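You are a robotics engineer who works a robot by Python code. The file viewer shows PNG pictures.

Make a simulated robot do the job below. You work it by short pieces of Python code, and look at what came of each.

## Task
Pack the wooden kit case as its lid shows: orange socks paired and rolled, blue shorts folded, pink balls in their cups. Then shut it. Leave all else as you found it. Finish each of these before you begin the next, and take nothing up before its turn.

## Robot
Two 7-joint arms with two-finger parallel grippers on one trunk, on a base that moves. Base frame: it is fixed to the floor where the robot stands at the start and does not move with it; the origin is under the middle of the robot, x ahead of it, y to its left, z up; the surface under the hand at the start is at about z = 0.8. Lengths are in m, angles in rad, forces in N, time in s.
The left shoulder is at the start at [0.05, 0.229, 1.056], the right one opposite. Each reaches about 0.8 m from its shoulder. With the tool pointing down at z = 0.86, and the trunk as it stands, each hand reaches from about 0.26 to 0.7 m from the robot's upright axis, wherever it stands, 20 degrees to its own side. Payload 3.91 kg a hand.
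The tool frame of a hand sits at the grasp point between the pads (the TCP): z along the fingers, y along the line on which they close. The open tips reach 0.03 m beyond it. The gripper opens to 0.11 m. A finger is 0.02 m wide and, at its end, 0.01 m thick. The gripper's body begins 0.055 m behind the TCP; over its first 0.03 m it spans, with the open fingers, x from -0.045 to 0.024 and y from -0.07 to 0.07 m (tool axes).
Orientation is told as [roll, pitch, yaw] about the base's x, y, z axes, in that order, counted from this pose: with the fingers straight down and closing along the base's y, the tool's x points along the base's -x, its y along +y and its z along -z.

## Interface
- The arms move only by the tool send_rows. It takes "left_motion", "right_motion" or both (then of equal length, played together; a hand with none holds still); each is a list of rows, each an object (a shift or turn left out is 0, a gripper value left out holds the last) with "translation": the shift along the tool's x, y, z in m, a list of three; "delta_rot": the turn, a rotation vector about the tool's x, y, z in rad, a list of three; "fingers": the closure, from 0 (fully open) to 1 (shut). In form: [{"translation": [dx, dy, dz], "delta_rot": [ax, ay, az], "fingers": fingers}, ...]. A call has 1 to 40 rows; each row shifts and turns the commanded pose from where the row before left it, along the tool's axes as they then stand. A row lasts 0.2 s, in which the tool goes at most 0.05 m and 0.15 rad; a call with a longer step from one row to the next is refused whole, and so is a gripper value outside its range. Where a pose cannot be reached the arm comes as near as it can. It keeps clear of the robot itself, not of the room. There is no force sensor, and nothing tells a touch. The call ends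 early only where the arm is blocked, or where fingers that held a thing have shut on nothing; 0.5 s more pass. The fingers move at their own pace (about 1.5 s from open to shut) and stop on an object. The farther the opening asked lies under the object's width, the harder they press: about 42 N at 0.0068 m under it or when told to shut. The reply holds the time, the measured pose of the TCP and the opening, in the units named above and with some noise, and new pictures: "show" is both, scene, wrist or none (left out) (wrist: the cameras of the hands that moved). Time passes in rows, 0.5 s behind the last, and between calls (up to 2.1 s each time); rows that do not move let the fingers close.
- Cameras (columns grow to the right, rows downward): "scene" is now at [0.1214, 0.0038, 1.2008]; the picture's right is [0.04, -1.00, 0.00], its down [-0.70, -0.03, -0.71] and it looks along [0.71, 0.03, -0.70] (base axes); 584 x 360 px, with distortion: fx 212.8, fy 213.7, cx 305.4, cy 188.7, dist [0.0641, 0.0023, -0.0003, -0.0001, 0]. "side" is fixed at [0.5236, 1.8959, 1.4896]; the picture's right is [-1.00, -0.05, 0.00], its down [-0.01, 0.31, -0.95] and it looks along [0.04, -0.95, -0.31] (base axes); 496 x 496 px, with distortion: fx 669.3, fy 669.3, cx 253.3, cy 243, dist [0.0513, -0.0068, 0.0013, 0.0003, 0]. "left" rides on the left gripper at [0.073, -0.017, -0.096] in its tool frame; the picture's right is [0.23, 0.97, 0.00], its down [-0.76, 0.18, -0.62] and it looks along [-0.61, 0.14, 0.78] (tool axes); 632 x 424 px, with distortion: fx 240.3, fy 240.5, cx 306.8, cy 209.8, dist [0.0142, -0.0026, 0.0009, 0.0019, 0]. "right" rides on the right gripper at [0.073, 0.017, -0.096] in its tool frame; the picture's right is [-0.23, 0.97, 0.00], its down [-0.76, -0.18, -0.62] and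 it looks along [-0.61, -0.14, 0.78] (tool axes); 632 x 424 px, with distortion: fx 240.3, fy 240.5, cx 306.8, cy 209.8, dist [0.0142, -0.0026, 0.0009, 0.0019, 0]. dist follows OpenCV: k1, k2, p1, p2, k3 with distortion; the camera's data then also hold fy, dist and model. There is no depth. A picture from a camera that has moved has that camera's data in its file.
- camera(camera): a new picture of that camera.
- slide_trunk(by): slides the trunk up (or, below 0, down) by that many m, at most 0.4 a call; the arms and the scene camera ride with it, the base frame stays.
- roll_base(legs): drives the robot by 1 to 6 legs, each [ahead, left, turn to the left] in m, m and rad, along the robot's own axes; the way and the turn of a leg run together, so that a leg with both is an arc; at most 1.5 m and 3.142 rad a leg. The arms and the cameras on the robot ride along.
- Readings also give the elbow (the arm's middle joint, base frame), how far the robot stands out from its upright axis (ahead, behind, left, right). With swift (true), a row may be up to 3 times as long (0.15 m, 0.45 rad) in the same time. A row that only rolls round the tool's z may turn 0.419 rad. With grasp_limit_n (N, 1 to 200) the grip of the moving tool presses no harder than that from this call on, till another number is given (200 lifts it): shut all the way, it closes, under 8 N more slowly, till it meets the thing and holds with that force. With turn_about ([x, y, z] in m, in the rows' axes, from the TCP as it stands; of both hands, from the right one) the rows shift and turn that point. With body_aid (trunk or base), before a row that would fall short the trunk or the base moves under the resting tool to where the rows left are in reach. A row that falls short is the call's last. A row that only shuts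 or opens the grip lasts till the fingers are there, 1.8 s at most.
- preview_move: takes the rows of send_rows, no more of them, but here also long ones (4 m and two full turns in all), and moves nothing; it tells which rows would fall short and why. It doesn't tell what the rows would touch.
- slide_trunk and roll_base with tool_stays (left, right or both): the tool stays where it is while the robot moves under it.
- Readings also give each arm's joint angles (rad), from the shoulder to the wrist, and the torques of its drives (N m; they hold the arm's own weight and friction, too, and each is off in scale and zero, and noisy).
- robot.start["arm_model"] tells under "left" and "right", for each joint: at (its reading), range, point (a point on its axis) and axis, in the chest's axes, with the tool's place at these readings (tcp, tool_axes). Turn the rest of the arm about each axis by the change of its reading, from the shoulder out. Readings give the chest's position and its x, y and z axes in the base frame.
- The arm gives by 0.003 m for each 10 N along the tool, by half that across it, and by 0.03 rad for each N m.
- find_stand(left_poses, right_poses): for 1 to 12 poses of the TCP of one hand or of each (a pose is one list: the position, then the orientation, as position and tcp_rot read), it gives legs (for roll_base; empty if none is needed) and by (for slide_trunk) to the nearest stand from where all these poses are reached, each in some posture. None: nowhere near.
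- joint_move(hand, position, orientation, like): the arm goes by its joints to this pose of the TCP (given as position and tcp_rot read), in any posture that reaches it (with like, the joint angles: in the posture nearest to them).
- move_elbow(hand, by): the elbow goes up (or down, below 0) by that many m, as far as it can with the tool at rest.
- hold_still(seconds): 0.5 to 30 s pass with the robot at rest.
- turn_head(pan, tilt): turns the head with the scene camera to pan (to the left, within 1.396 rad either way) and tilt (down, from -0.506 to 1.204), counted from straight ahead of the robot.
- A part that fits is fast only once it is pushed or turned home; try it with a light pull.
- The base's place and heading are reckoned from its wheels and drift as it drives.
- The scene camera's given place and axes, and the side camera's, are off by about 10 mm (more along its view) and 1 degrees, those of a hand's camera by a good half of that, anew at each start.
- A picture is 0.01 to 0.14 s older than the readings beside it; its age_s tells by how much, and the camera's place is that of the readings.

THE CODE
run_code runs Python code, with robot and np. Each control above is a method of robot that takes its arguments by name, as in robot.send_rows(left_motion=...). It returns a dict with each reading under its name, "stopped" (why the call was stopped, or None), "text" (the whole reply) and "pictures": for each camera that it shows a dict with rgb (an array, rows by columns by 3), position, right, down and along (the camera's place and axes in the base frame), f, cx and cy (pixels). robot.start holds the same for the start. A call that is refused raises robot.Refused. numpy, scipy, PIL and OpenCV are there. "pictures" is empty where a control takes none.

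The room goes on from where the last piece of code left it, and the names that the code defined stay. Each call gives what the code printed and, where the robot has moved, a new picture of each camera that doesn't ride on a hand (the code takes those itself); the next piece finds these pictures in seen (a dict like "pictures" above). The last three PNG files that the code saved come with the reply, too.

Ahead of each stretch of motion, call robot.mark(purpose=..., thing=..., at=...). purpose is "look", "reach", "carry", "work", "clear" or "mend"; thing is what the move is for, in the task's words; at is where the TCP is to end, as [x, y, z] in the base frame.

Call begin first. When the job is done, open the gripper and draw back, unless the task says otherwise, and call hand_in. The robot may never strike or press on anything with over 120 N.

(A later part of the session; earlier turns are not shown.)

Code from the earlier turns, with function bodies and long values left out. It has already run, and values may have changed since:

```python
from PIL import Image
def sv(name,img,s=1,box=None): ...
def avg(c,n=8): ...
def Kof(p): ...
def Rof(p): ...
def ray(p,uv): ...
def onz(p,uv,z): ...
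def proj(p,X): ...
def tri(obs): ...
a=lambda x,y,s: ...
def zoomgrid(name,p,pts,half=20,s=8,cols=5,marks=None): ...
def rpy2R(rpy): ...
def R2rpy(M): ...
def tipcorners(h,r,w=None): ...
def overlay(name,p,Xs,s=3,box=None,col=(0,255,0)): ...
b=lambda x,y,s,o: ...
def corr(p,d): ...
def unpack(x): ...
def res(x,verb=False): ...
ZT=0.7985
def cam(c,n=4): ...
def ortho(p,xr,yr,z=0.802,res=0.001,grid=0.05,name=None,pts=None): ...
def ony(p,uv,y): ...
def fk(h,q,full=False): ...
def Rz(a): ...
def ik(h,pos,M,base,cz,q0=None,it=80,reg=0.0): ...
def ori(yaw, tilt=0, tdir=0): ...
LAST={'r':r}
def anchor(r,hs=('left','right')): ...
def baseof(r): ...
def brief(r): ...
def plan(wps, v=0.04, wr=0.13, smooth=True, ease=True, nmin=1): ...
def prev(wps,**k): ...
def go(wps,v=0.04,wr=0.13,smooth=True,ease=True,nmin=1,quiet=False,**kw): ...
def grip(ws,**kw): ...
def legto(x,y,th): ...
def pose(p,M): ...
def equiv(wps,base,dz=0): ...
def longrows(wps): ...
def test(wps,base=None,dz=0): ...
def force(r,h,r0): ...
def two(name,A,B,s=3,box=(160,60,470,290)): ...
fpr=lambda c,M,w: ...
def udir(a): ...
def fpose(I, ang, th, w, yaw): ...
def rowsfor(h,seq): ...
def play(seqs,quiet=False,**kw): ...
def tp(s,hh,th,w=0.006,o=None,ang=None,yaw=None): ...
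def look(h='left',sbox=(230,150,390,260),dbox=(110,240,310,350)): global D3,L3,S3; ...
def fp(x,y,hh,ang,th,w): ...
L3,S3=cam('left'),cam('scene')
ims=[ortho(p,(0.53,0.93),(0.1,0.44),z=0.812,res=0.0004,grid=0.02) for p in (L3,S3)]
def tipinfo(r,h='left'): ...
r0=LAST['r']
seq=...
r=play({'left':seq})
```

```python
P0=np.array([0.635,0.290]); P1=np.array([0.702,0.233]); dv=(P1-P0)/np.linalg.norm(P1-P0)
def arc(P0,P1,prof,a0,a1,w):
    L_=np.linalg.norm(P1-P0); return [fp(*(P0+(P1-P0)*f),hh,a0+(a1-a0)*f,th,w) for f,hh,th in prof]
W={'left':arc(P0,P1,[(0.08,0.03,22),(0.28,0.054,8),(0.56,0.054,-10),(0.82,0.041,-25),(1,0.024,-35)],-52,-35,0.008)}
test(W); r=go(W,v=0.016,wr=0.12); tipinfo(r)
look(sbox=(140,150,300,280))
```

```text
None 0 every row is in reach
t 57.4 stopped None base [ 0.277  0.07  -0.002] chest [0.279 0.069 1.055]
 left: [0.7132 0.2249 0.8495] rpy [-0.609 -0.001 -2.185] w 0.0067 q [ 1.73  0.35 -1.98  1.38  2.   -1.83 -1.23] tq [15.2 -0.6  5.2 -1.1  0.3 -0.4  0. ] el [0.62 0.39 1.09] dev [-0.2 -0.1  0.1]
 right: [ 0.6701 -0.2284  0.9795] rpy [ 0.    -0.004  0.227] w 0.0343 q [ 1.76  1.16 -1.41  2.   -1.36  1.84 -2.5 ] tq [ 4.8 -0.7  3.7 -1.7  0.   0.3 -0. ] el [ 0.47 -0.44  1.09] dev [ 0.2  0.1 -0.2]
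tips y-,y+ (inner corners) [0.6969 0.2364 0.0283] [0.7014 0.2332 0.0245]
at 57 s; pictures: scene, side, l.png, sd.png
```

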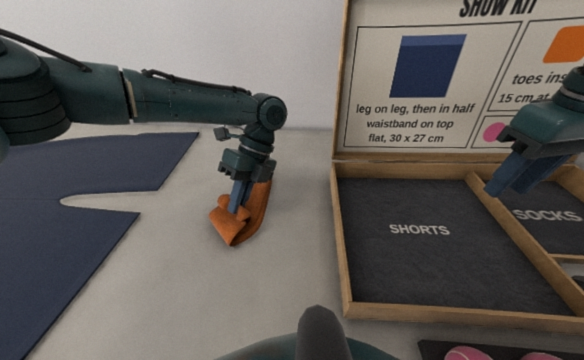

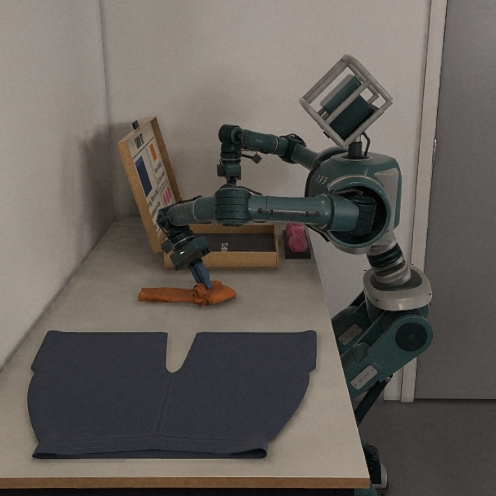

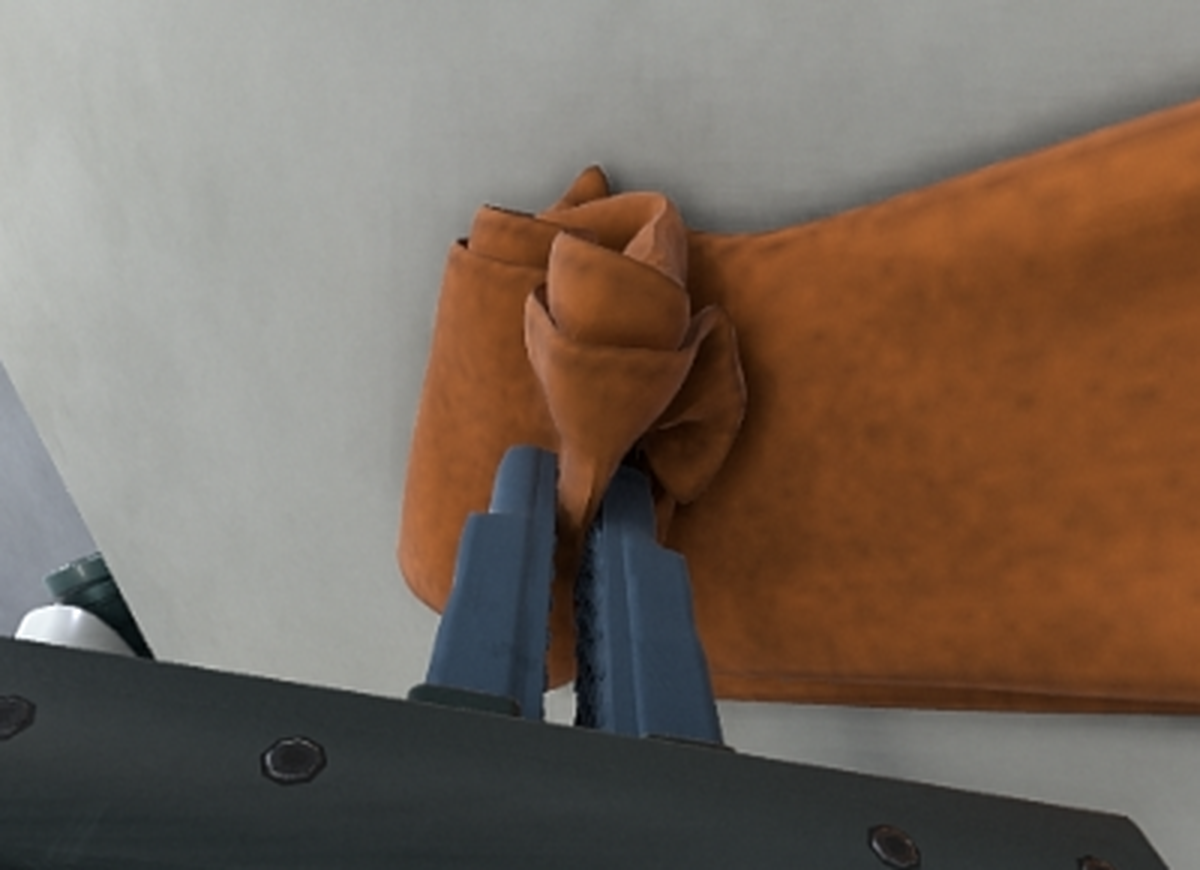

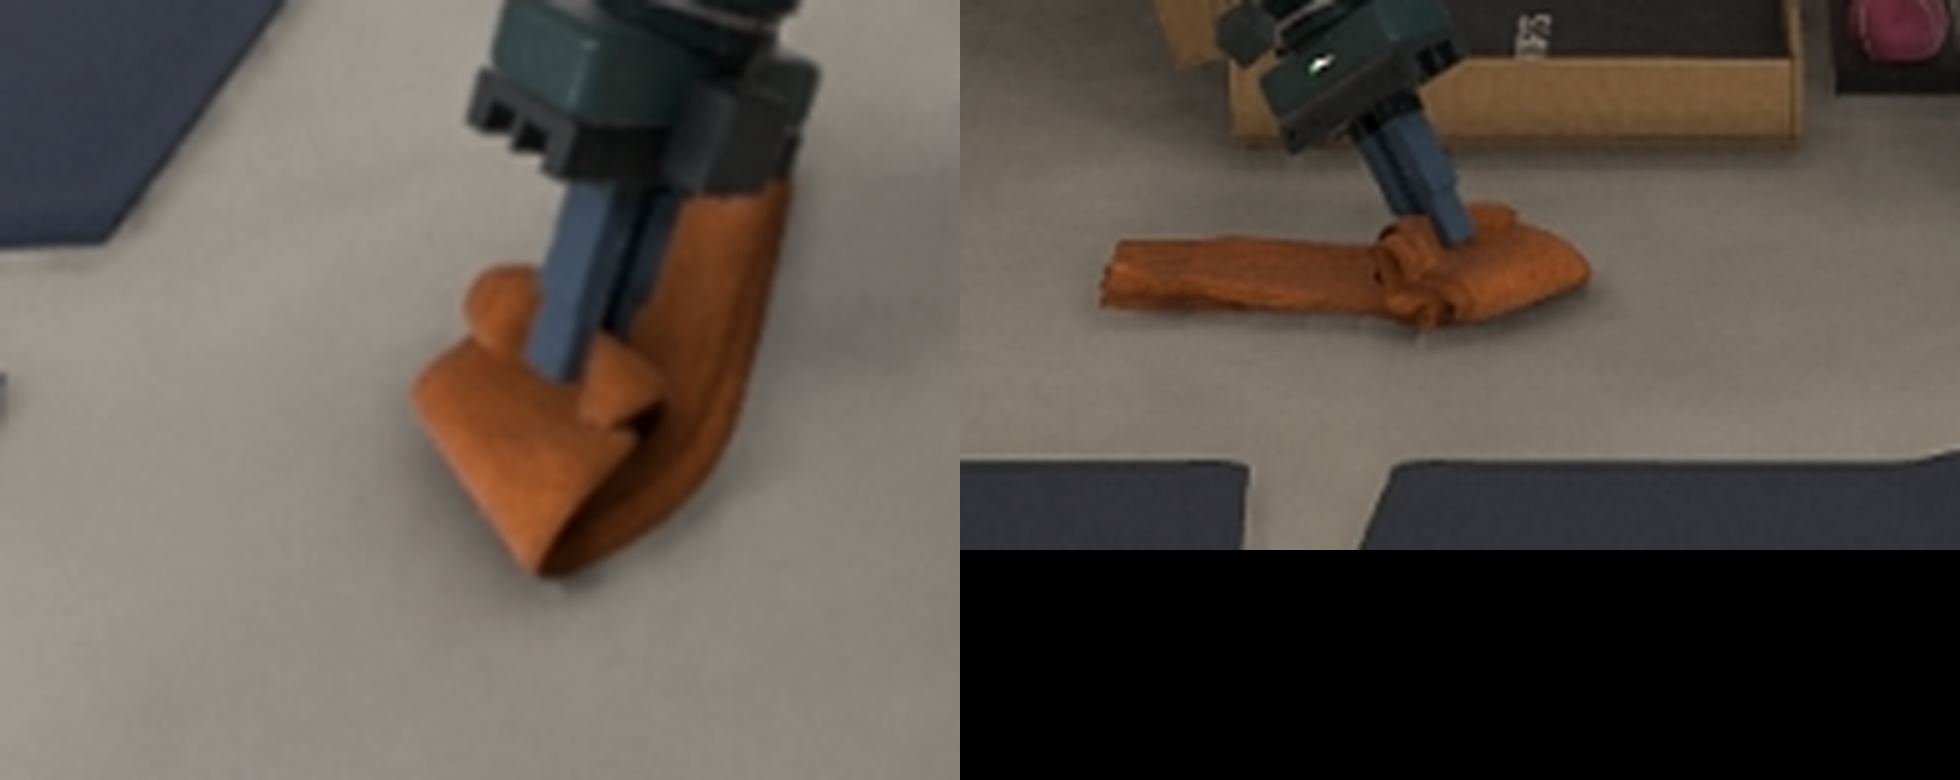

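```python
r=go({'left':[fp(0.706,0.231,0.019,-33,-36,0.008)]},v=0.008,quiet=True)
seq=[(*fp(0.706,0.231,0.019,-33,-36,w),w) for w in (0.018,0.028,0.032)]
r=play({'left':seq},quiet=True)
W={'left':[(*fp(0.726,0.219,0.05,-33,-32,0.032),0.032),(*fp(0.72,0.222,0.085,-33,-10,0.04),0.055),(*fp(0.695,0.235,0.075,-33,10,0.055),0.055)]}
r=go(W,v=0.03)
look(sbox=(140,150,300,280))
ims=[ortho(p,(0.58,0.92),(0.12,0.36),z=0.812,res=0.0003,grid=0.01) for p in (L3,S3)]
Image.fromarray(np.hstack(ims)).save('o.png')
```

```text
t 61.2 stopped None base [ 0.277  0.07  -0.002] chest [0.279 0.069 1.056]
 left: [0.6681 0.2525 0.8981] rpy [ 0.173 -0.002 -2.143] w 0.0547 q [ 1.93  0.96 -1.87  2.19  1.63 -1.31 -0.93] tq [ 9.8 -2.   5.5 -1.5  0.1  0.1 -0.1] el [0.51 0.54 1.12] dev [ 0.2 -0.1 -0.2]
 right: [ 0.67   -0.2286  0.9799] rpy [ 0.    -0.004  0.227] w 0.0343 q [ 1.76  1.16 -1.41  2.   -1.36  1.84 -2.5 ] tq [ 5.  -1.7  4.2 -1.4 -0.1  0.2 -0. ] el [ 0.47 -0.44  1.09] dev [ 0.1 -0.1  0.2]
at 61 s; pictures: scene, side, l.png, sd.png, o.png
```

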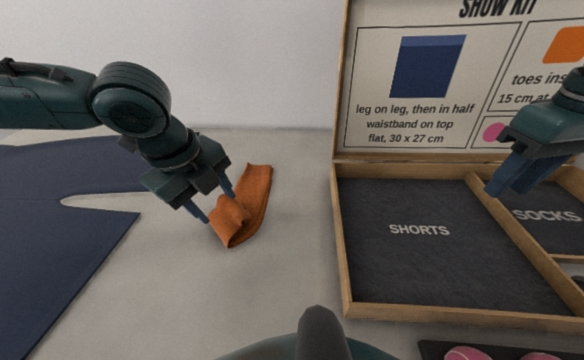

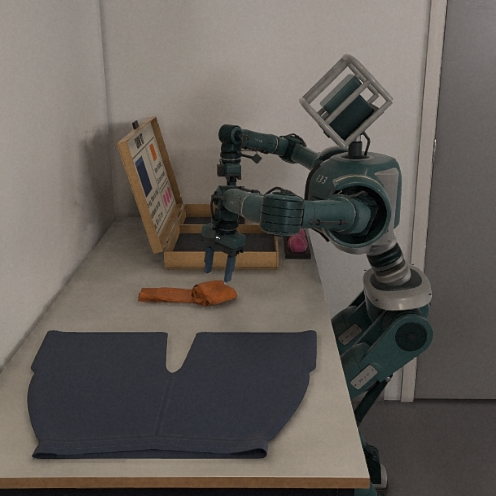

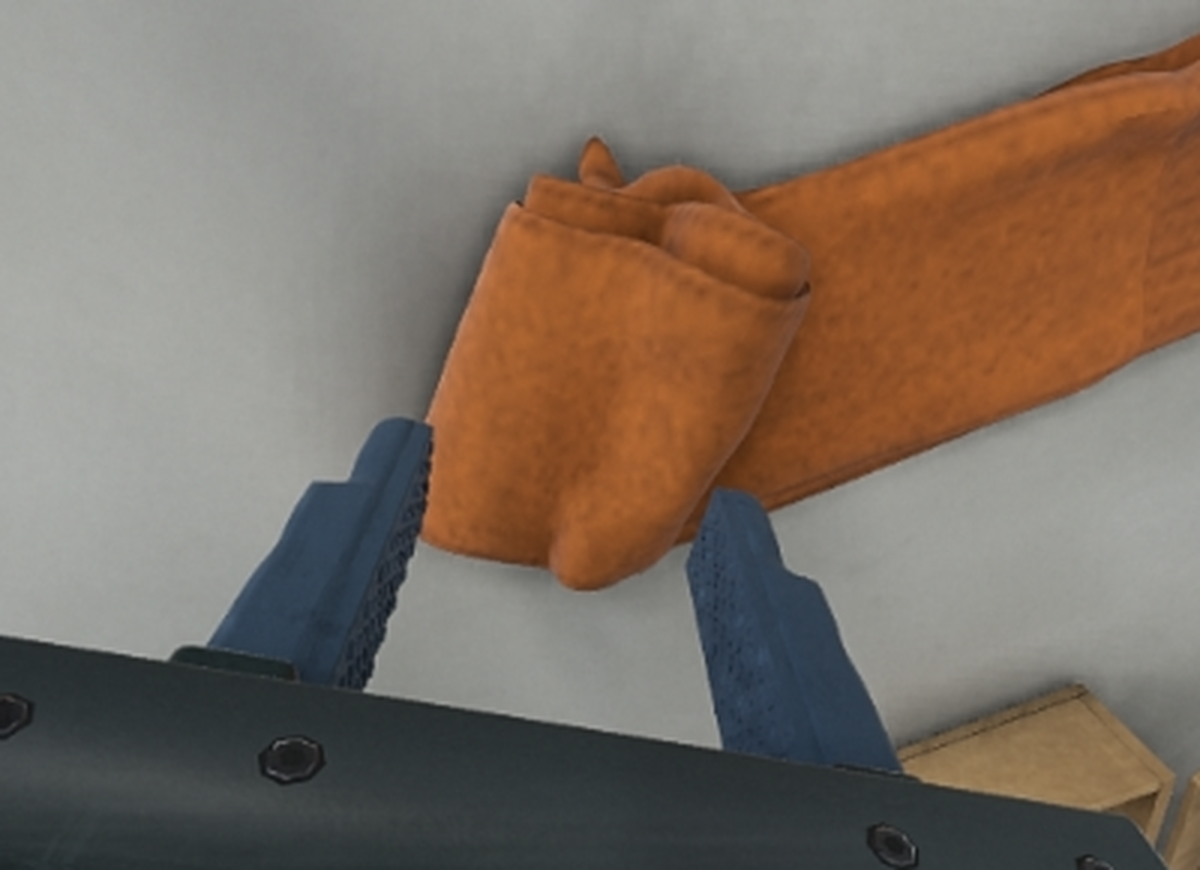

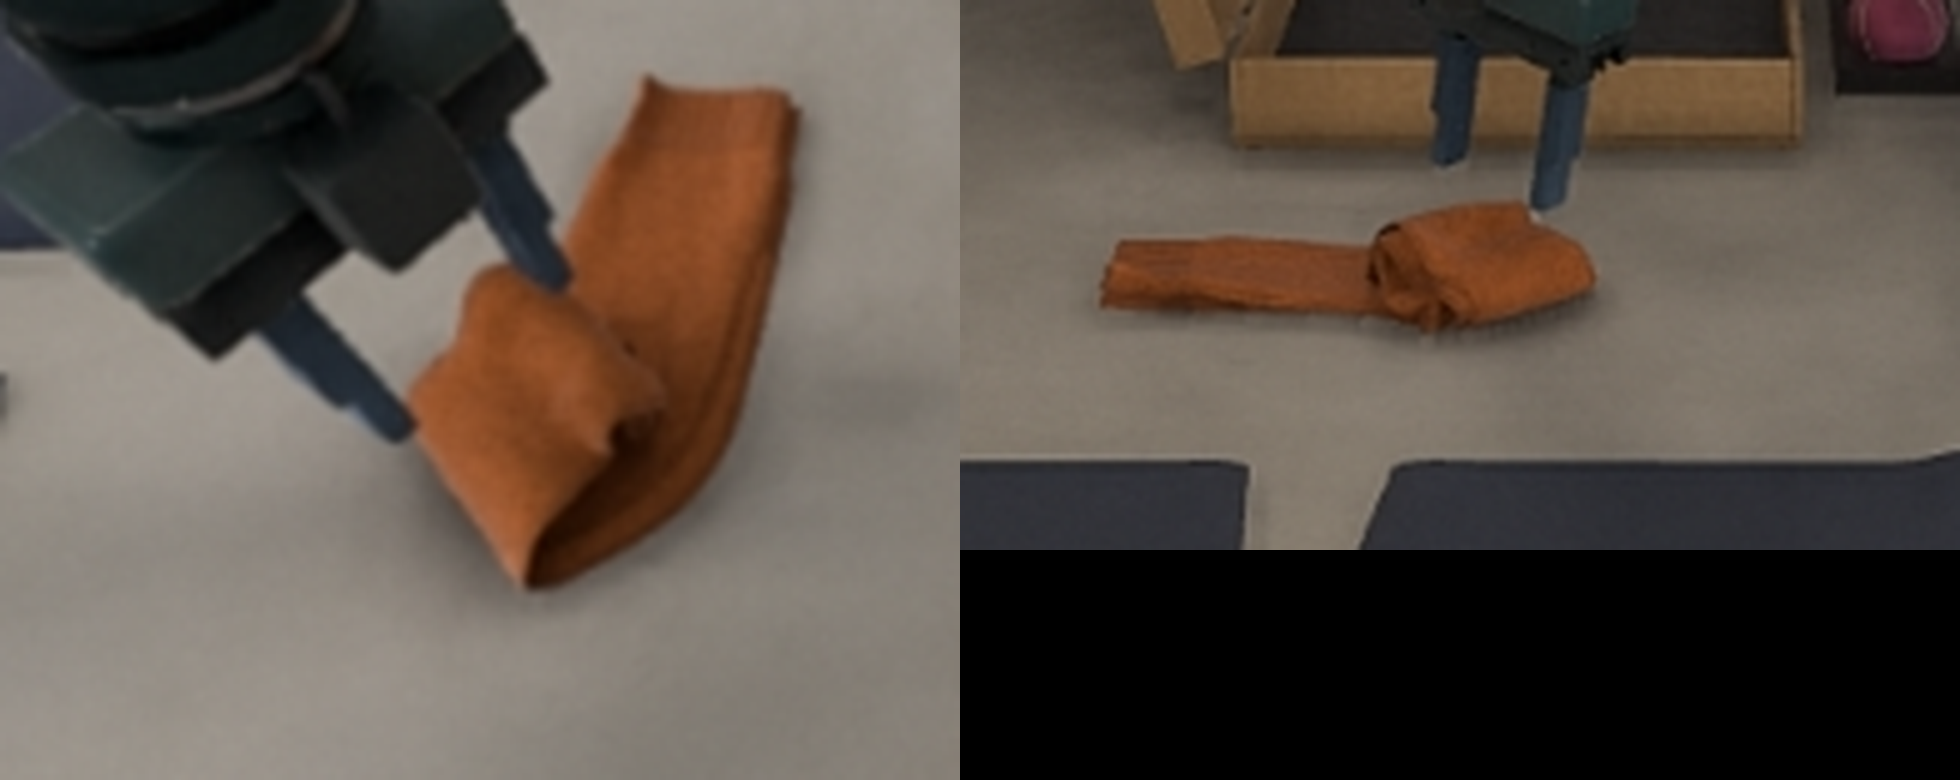

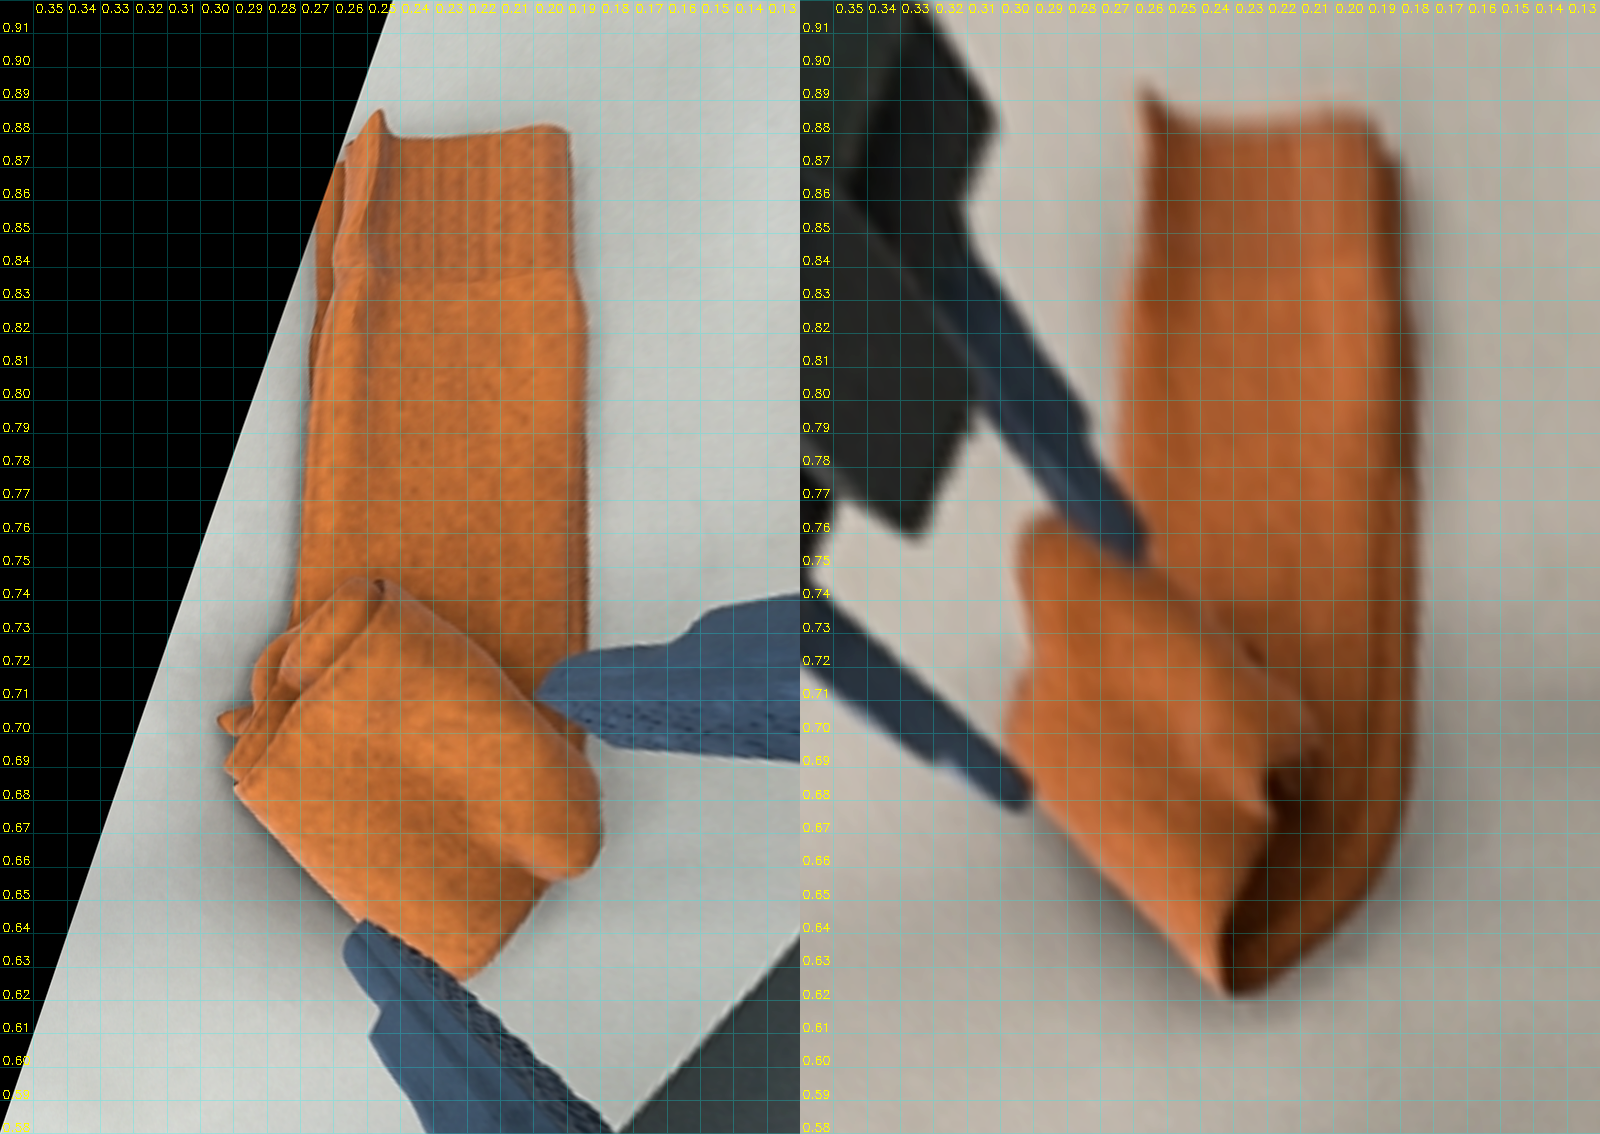

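```python
r0=LAST['r']
robot.mark(purpose="work",thing="orange socks: third turn of the roll",at=[0.785,0.22,0.855])
P0=np.array([0.678,0.239]); A0=-41
r=go({'left':[(*fp(*P0,0.048,A0,16,0.052),0.052),(*fp(*P0,0.011,A0,17,0.052),0.052)]},v=0.014); print(force(r,'left',r0)); tipinfo(r)
look(sbox=(140,150,300,280))
```

```text
t 63.0 stopped None base [ 0.277  0.07  -0.002] chest [0.278 0.068 1.057]
 left: [0.6523 0.2612 0.8383] rpy [ 0.297  0.005 -2.284] w 0.0514 q [ 1.77  1.08 -1.94  2.3   1.35 -1.11 -1.03] tq [ 3.7 -2.   1.  -0.2  0.3  0.3  0. ] el [0.49 0.56 1.08] dev [-0.3  0.1  7.7]
 right: [ 0.6693 -0.2288  0.98  ] rpy [ 0.    -0.005  0.227] w 0.0343 q [ 1.76  1.16 -1.41  2.   -1.36  1.84 -2.5 ] tq [ 4.5 -0.5  3.8 -1.2 -0.2  0.1 -0. ] el [ 0.47 -0.44  1.09] dev [-0.6 -0.3  0.3]
[ 2.2314  2.0903 15.4227]
tips y-,y+ (inner corners) [0.6405 0.2717 0.0036] [0.6776 0.2395 0.0186]
at 63 s; pictures: scene, side, l.png, sd.png
```

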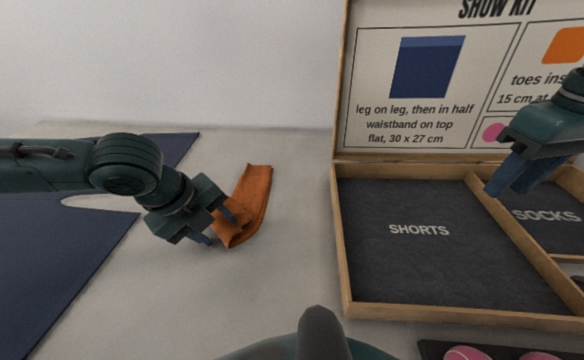

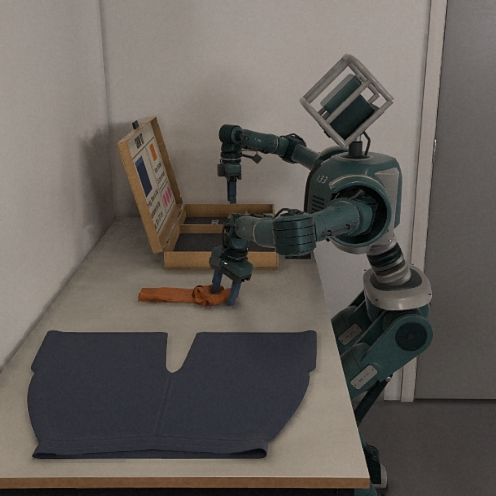

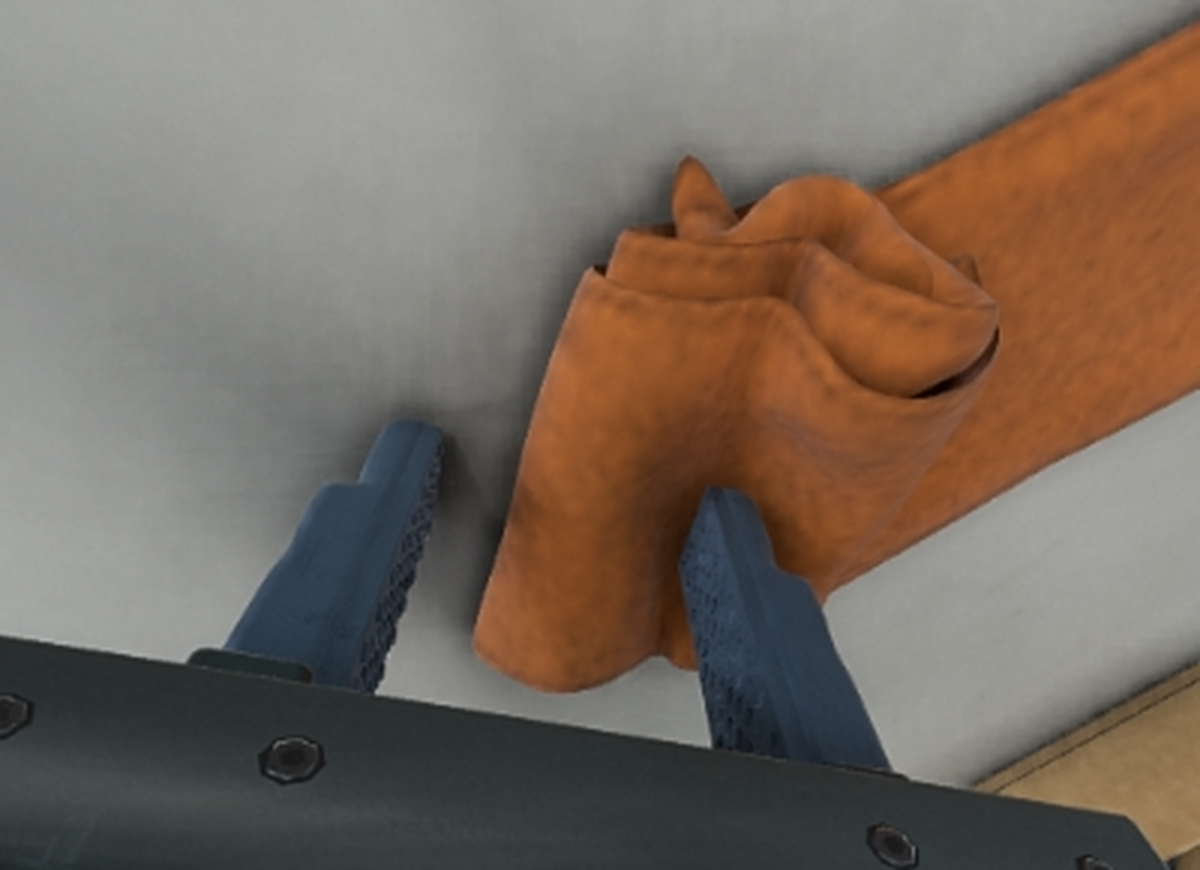

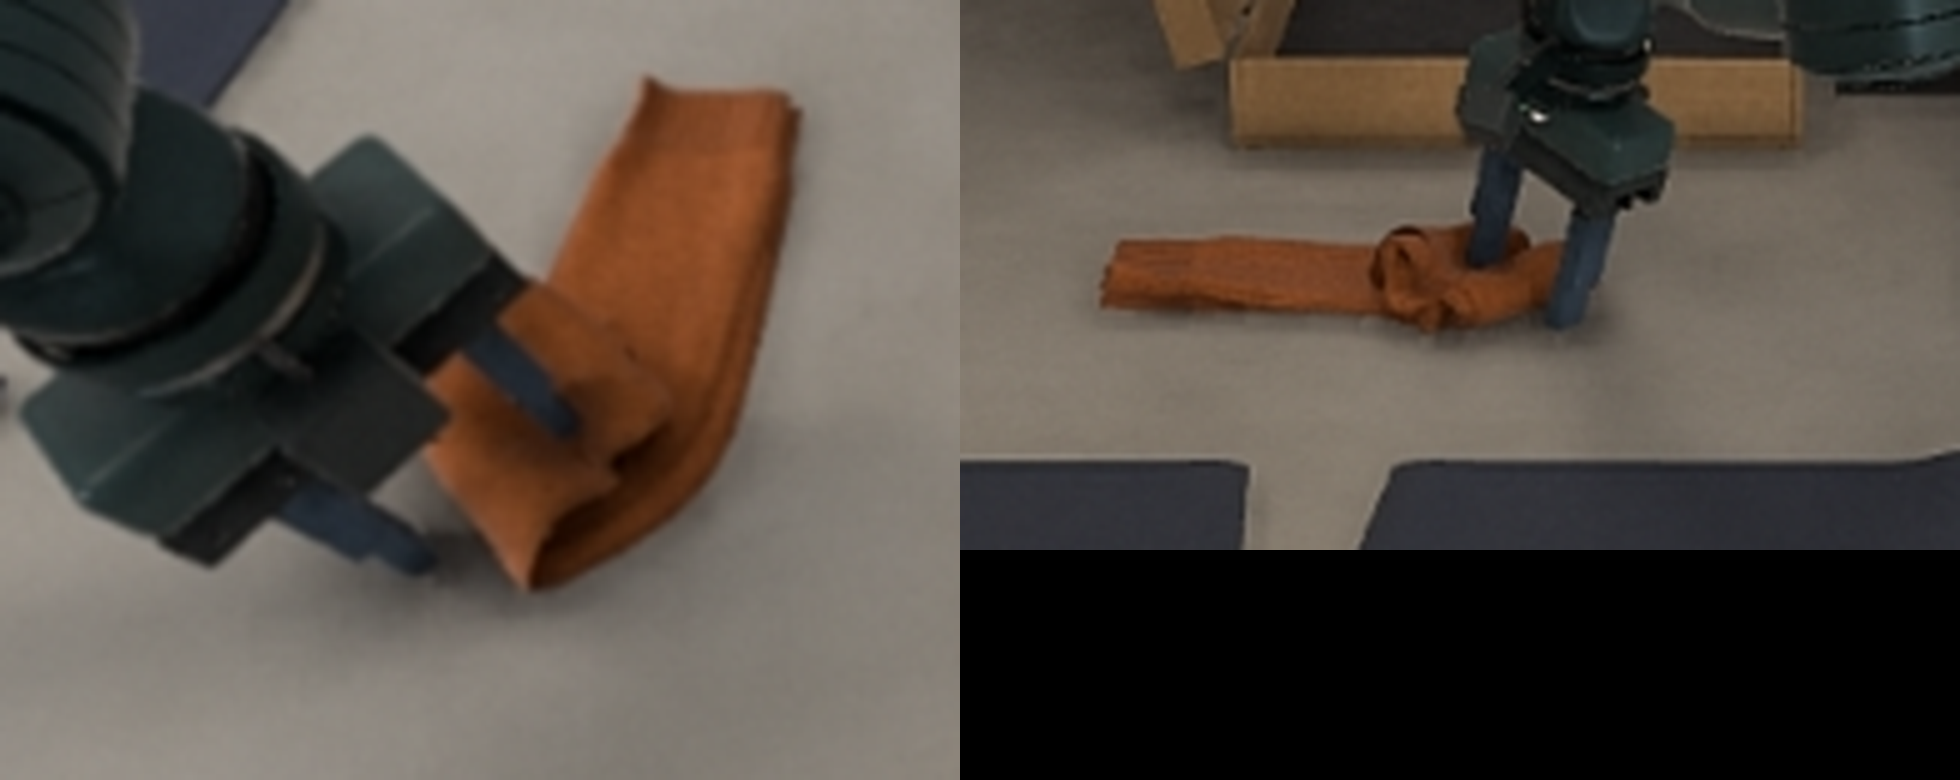

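```python
seq=[(*fp(*P0,0.012,A0,th,w),wc) for w,th,wc in [(0.044,18,0.052),(0.036,21,0.044),(0.028,25,0.036),(0.021,30,0.028),(0.016,34,0.021),(0.013,35,0.0),(0.012,35,0.0),(0.012,35,0.0)]]
r=play({'left':seq}); tipinfo(r)
look(sbox=(140,150,300,280))
```

```text
t 64.6 stopped None base [ 0.277  0.07  -0.002] chest [0.279 0.068 1.056]
 left: [0.6609 0.2525 0.832 ] rpy [ 0.611  0.002 -2.288] w 0.0062 q [ 1.65  1.24 -1.94  2.39  1.01 -0.82 -0.95] tq [ 6.7 -0.3  4.6  0.6 -0.2  0.4  0. ] el [0.45 0.58 1.06] dev [-0.4 -1.   0.4]
 right: [ 0.67   -0.2289  0.98  ] rpy [ 0.    -0.004  0.227] w 0.0343 q [ 1.76  1.16 -1.41  2.   -1.36  1.84 -2.5 ] tq [ 5.2 -1.2  3.6 -1.6 -0.1  0.2 -0. ] el [ 0.47 -0.44  1.09] dev [ 0.1 -0.4  0.3]
tips y-,y+ (inner corners) [0.672  0.2429 0.0071] [0.6758 0.2396 0.0107]
at 65 s; pictures: scene, side, l.png, sd.png
```

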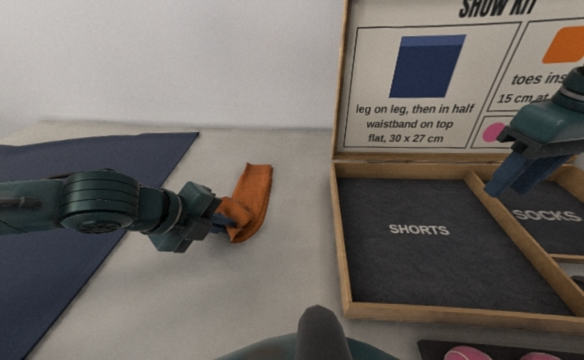

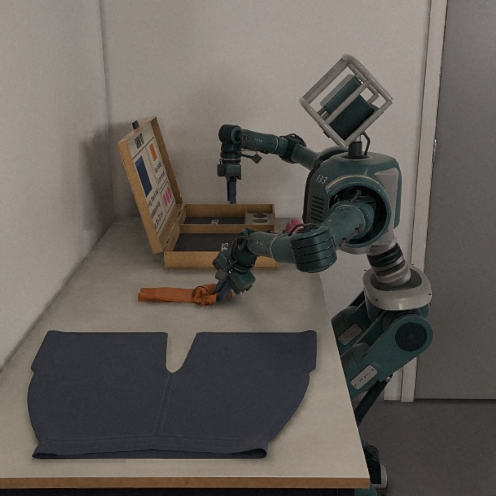

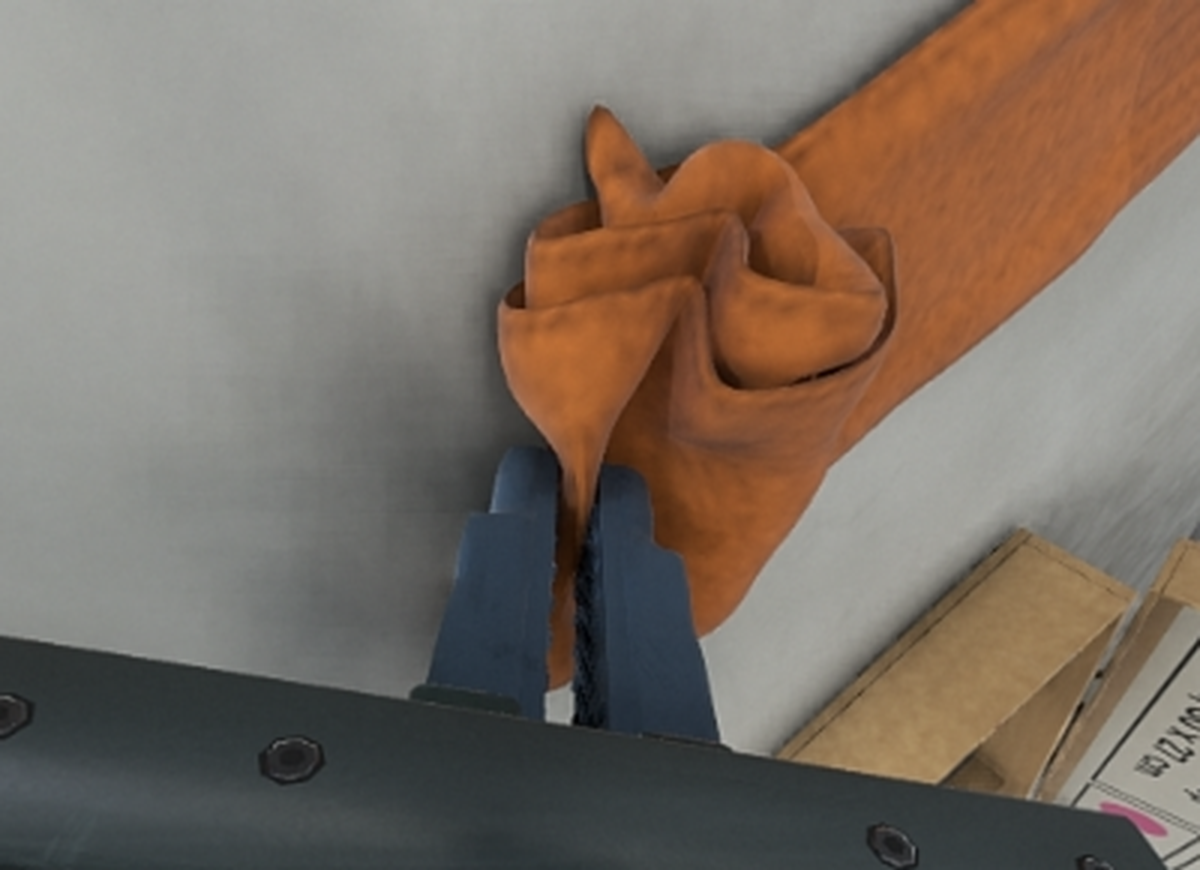

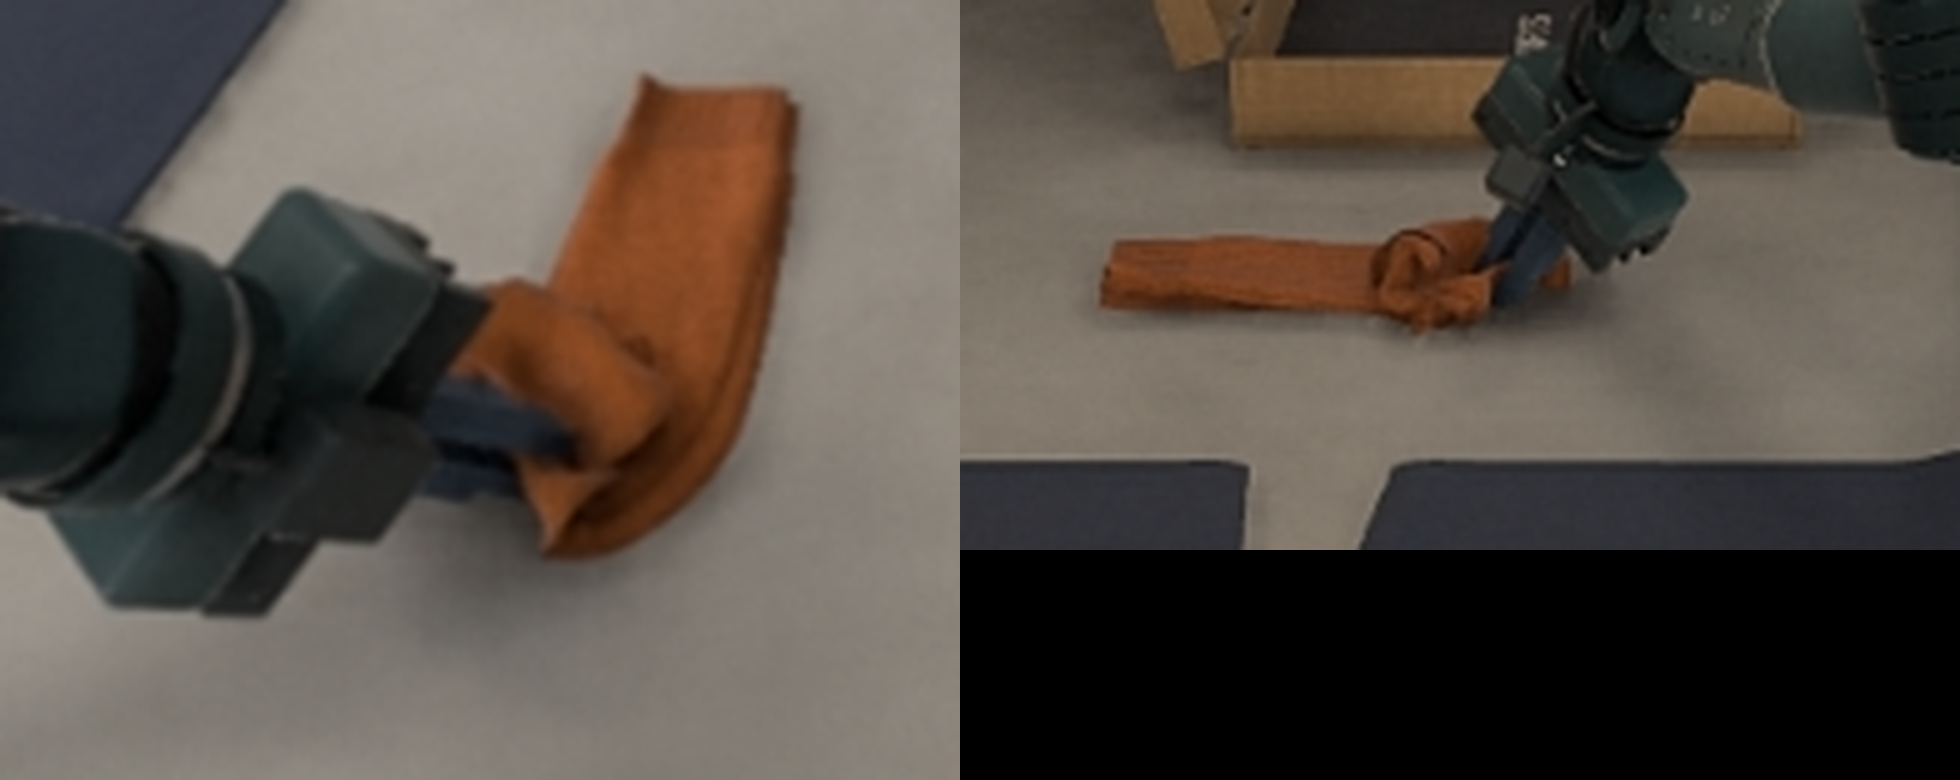

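```python
P1=np.array([0.77,0.219])
W={'left':[fp(0.683,0.235,0.032,-37,25,0.008),fp(0.70,0.227,0.06,-28,10,0.008),fp(0.726,0.221,0.064,-14,-8,0.008),fp(0.752,0.219,0.05,-4,-24,0.008),fp(*P1,0.03,2,-35,0.008)]}
test(W); r=go(W,v=0.016,wr=0.12); tipinfo(r)
look(sbox=(170,130,330,260))
```

```text
None 0 every row is in reach
t 68.0 stopped None base [ 0.277  0.07  -0.002] chest [0.279 0.068 1.056]
 left: [0.7835 0.2189 0.855 ] rpy [-0.61  -0.002 -1.538] w 0.005 q [ 1.62  0.27 -1.88  0.86  2.14 -1.88 -0.96] tq [17.2  0.1  4.3 -1.   0.3 -0.4  0.2] el [0.63 0.36 1.06] dev [-0.4 -0.6 -0.4]
 right: [ 0.6702 -0.2288  0.9798] rpy [ 0.    -0.004  0.227] w 0.0343 q [ 1.76  1.16 -1.41  2.   -1.36  1.84 -2.5 ] tq [ 4.9 -1.   4.1 -1.4 -0.1  0.2 -0. ] el [ 0.47 -0.44  1.08] dev [ 0.3 -0.3  0.1]
tips y-,y+ (inner corners) [0.7643 0.2182 0.0333] [0.7684 0.2184 0.0305]
at 68 s; pictures: scene, side, l.png, sd.png
```

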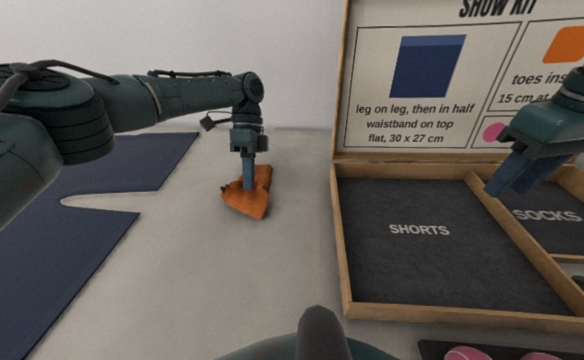

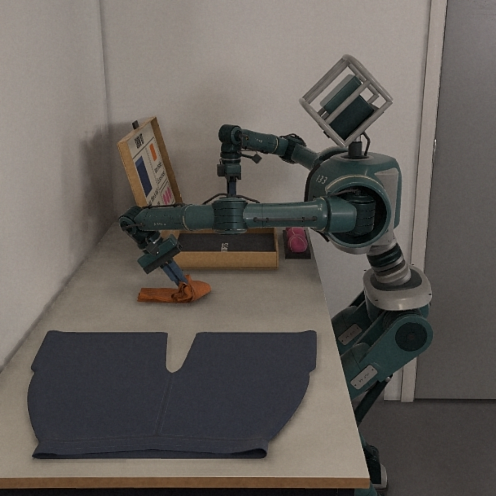

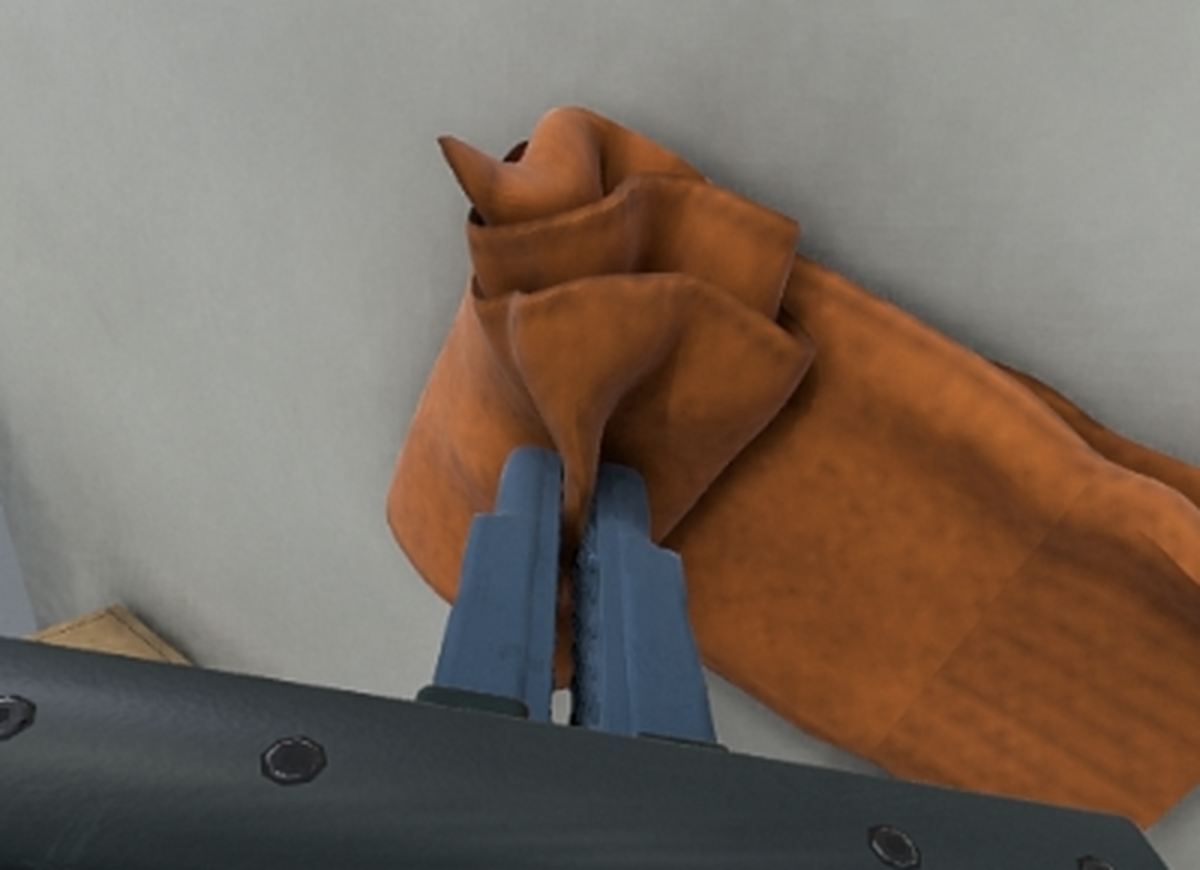

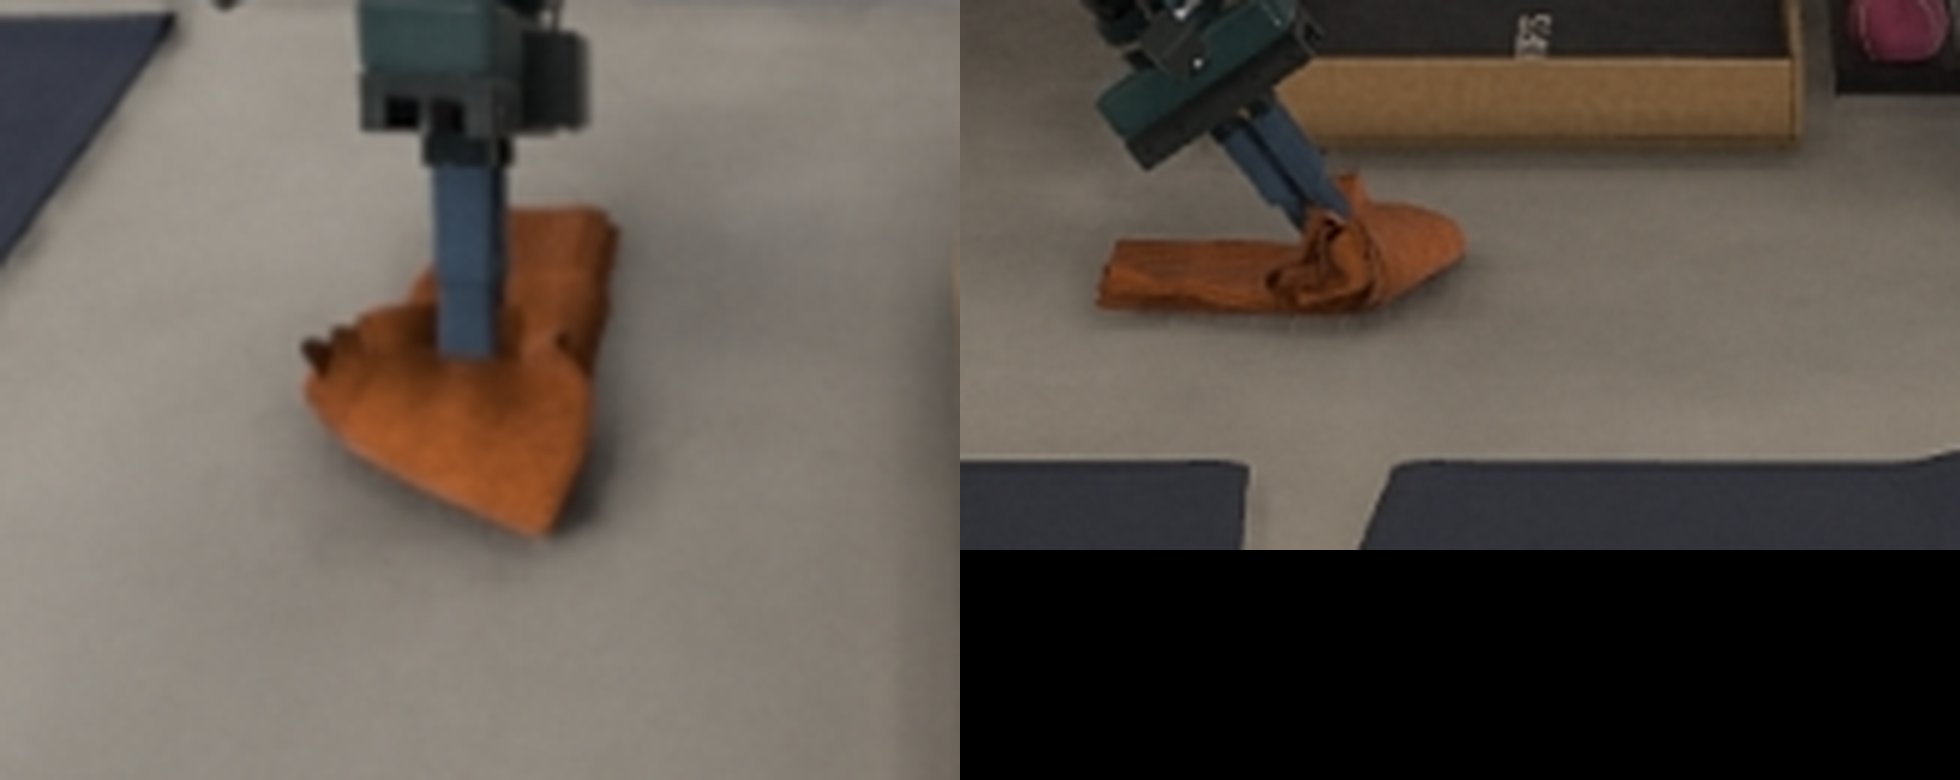

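```python
D3=cam('side',16); im=np.clip(D3['rgb'].astype(float)*1.7,0,255); sv('d.png',im,14,(130,265,225,315))
L3=cam('left',6); sv('l.png',np.clip(L3['rgb'].astype(float)*1.3,0,255),6,(230,25,400,200))
```

```text
at 68 s; pictures: d.png, l.png
```

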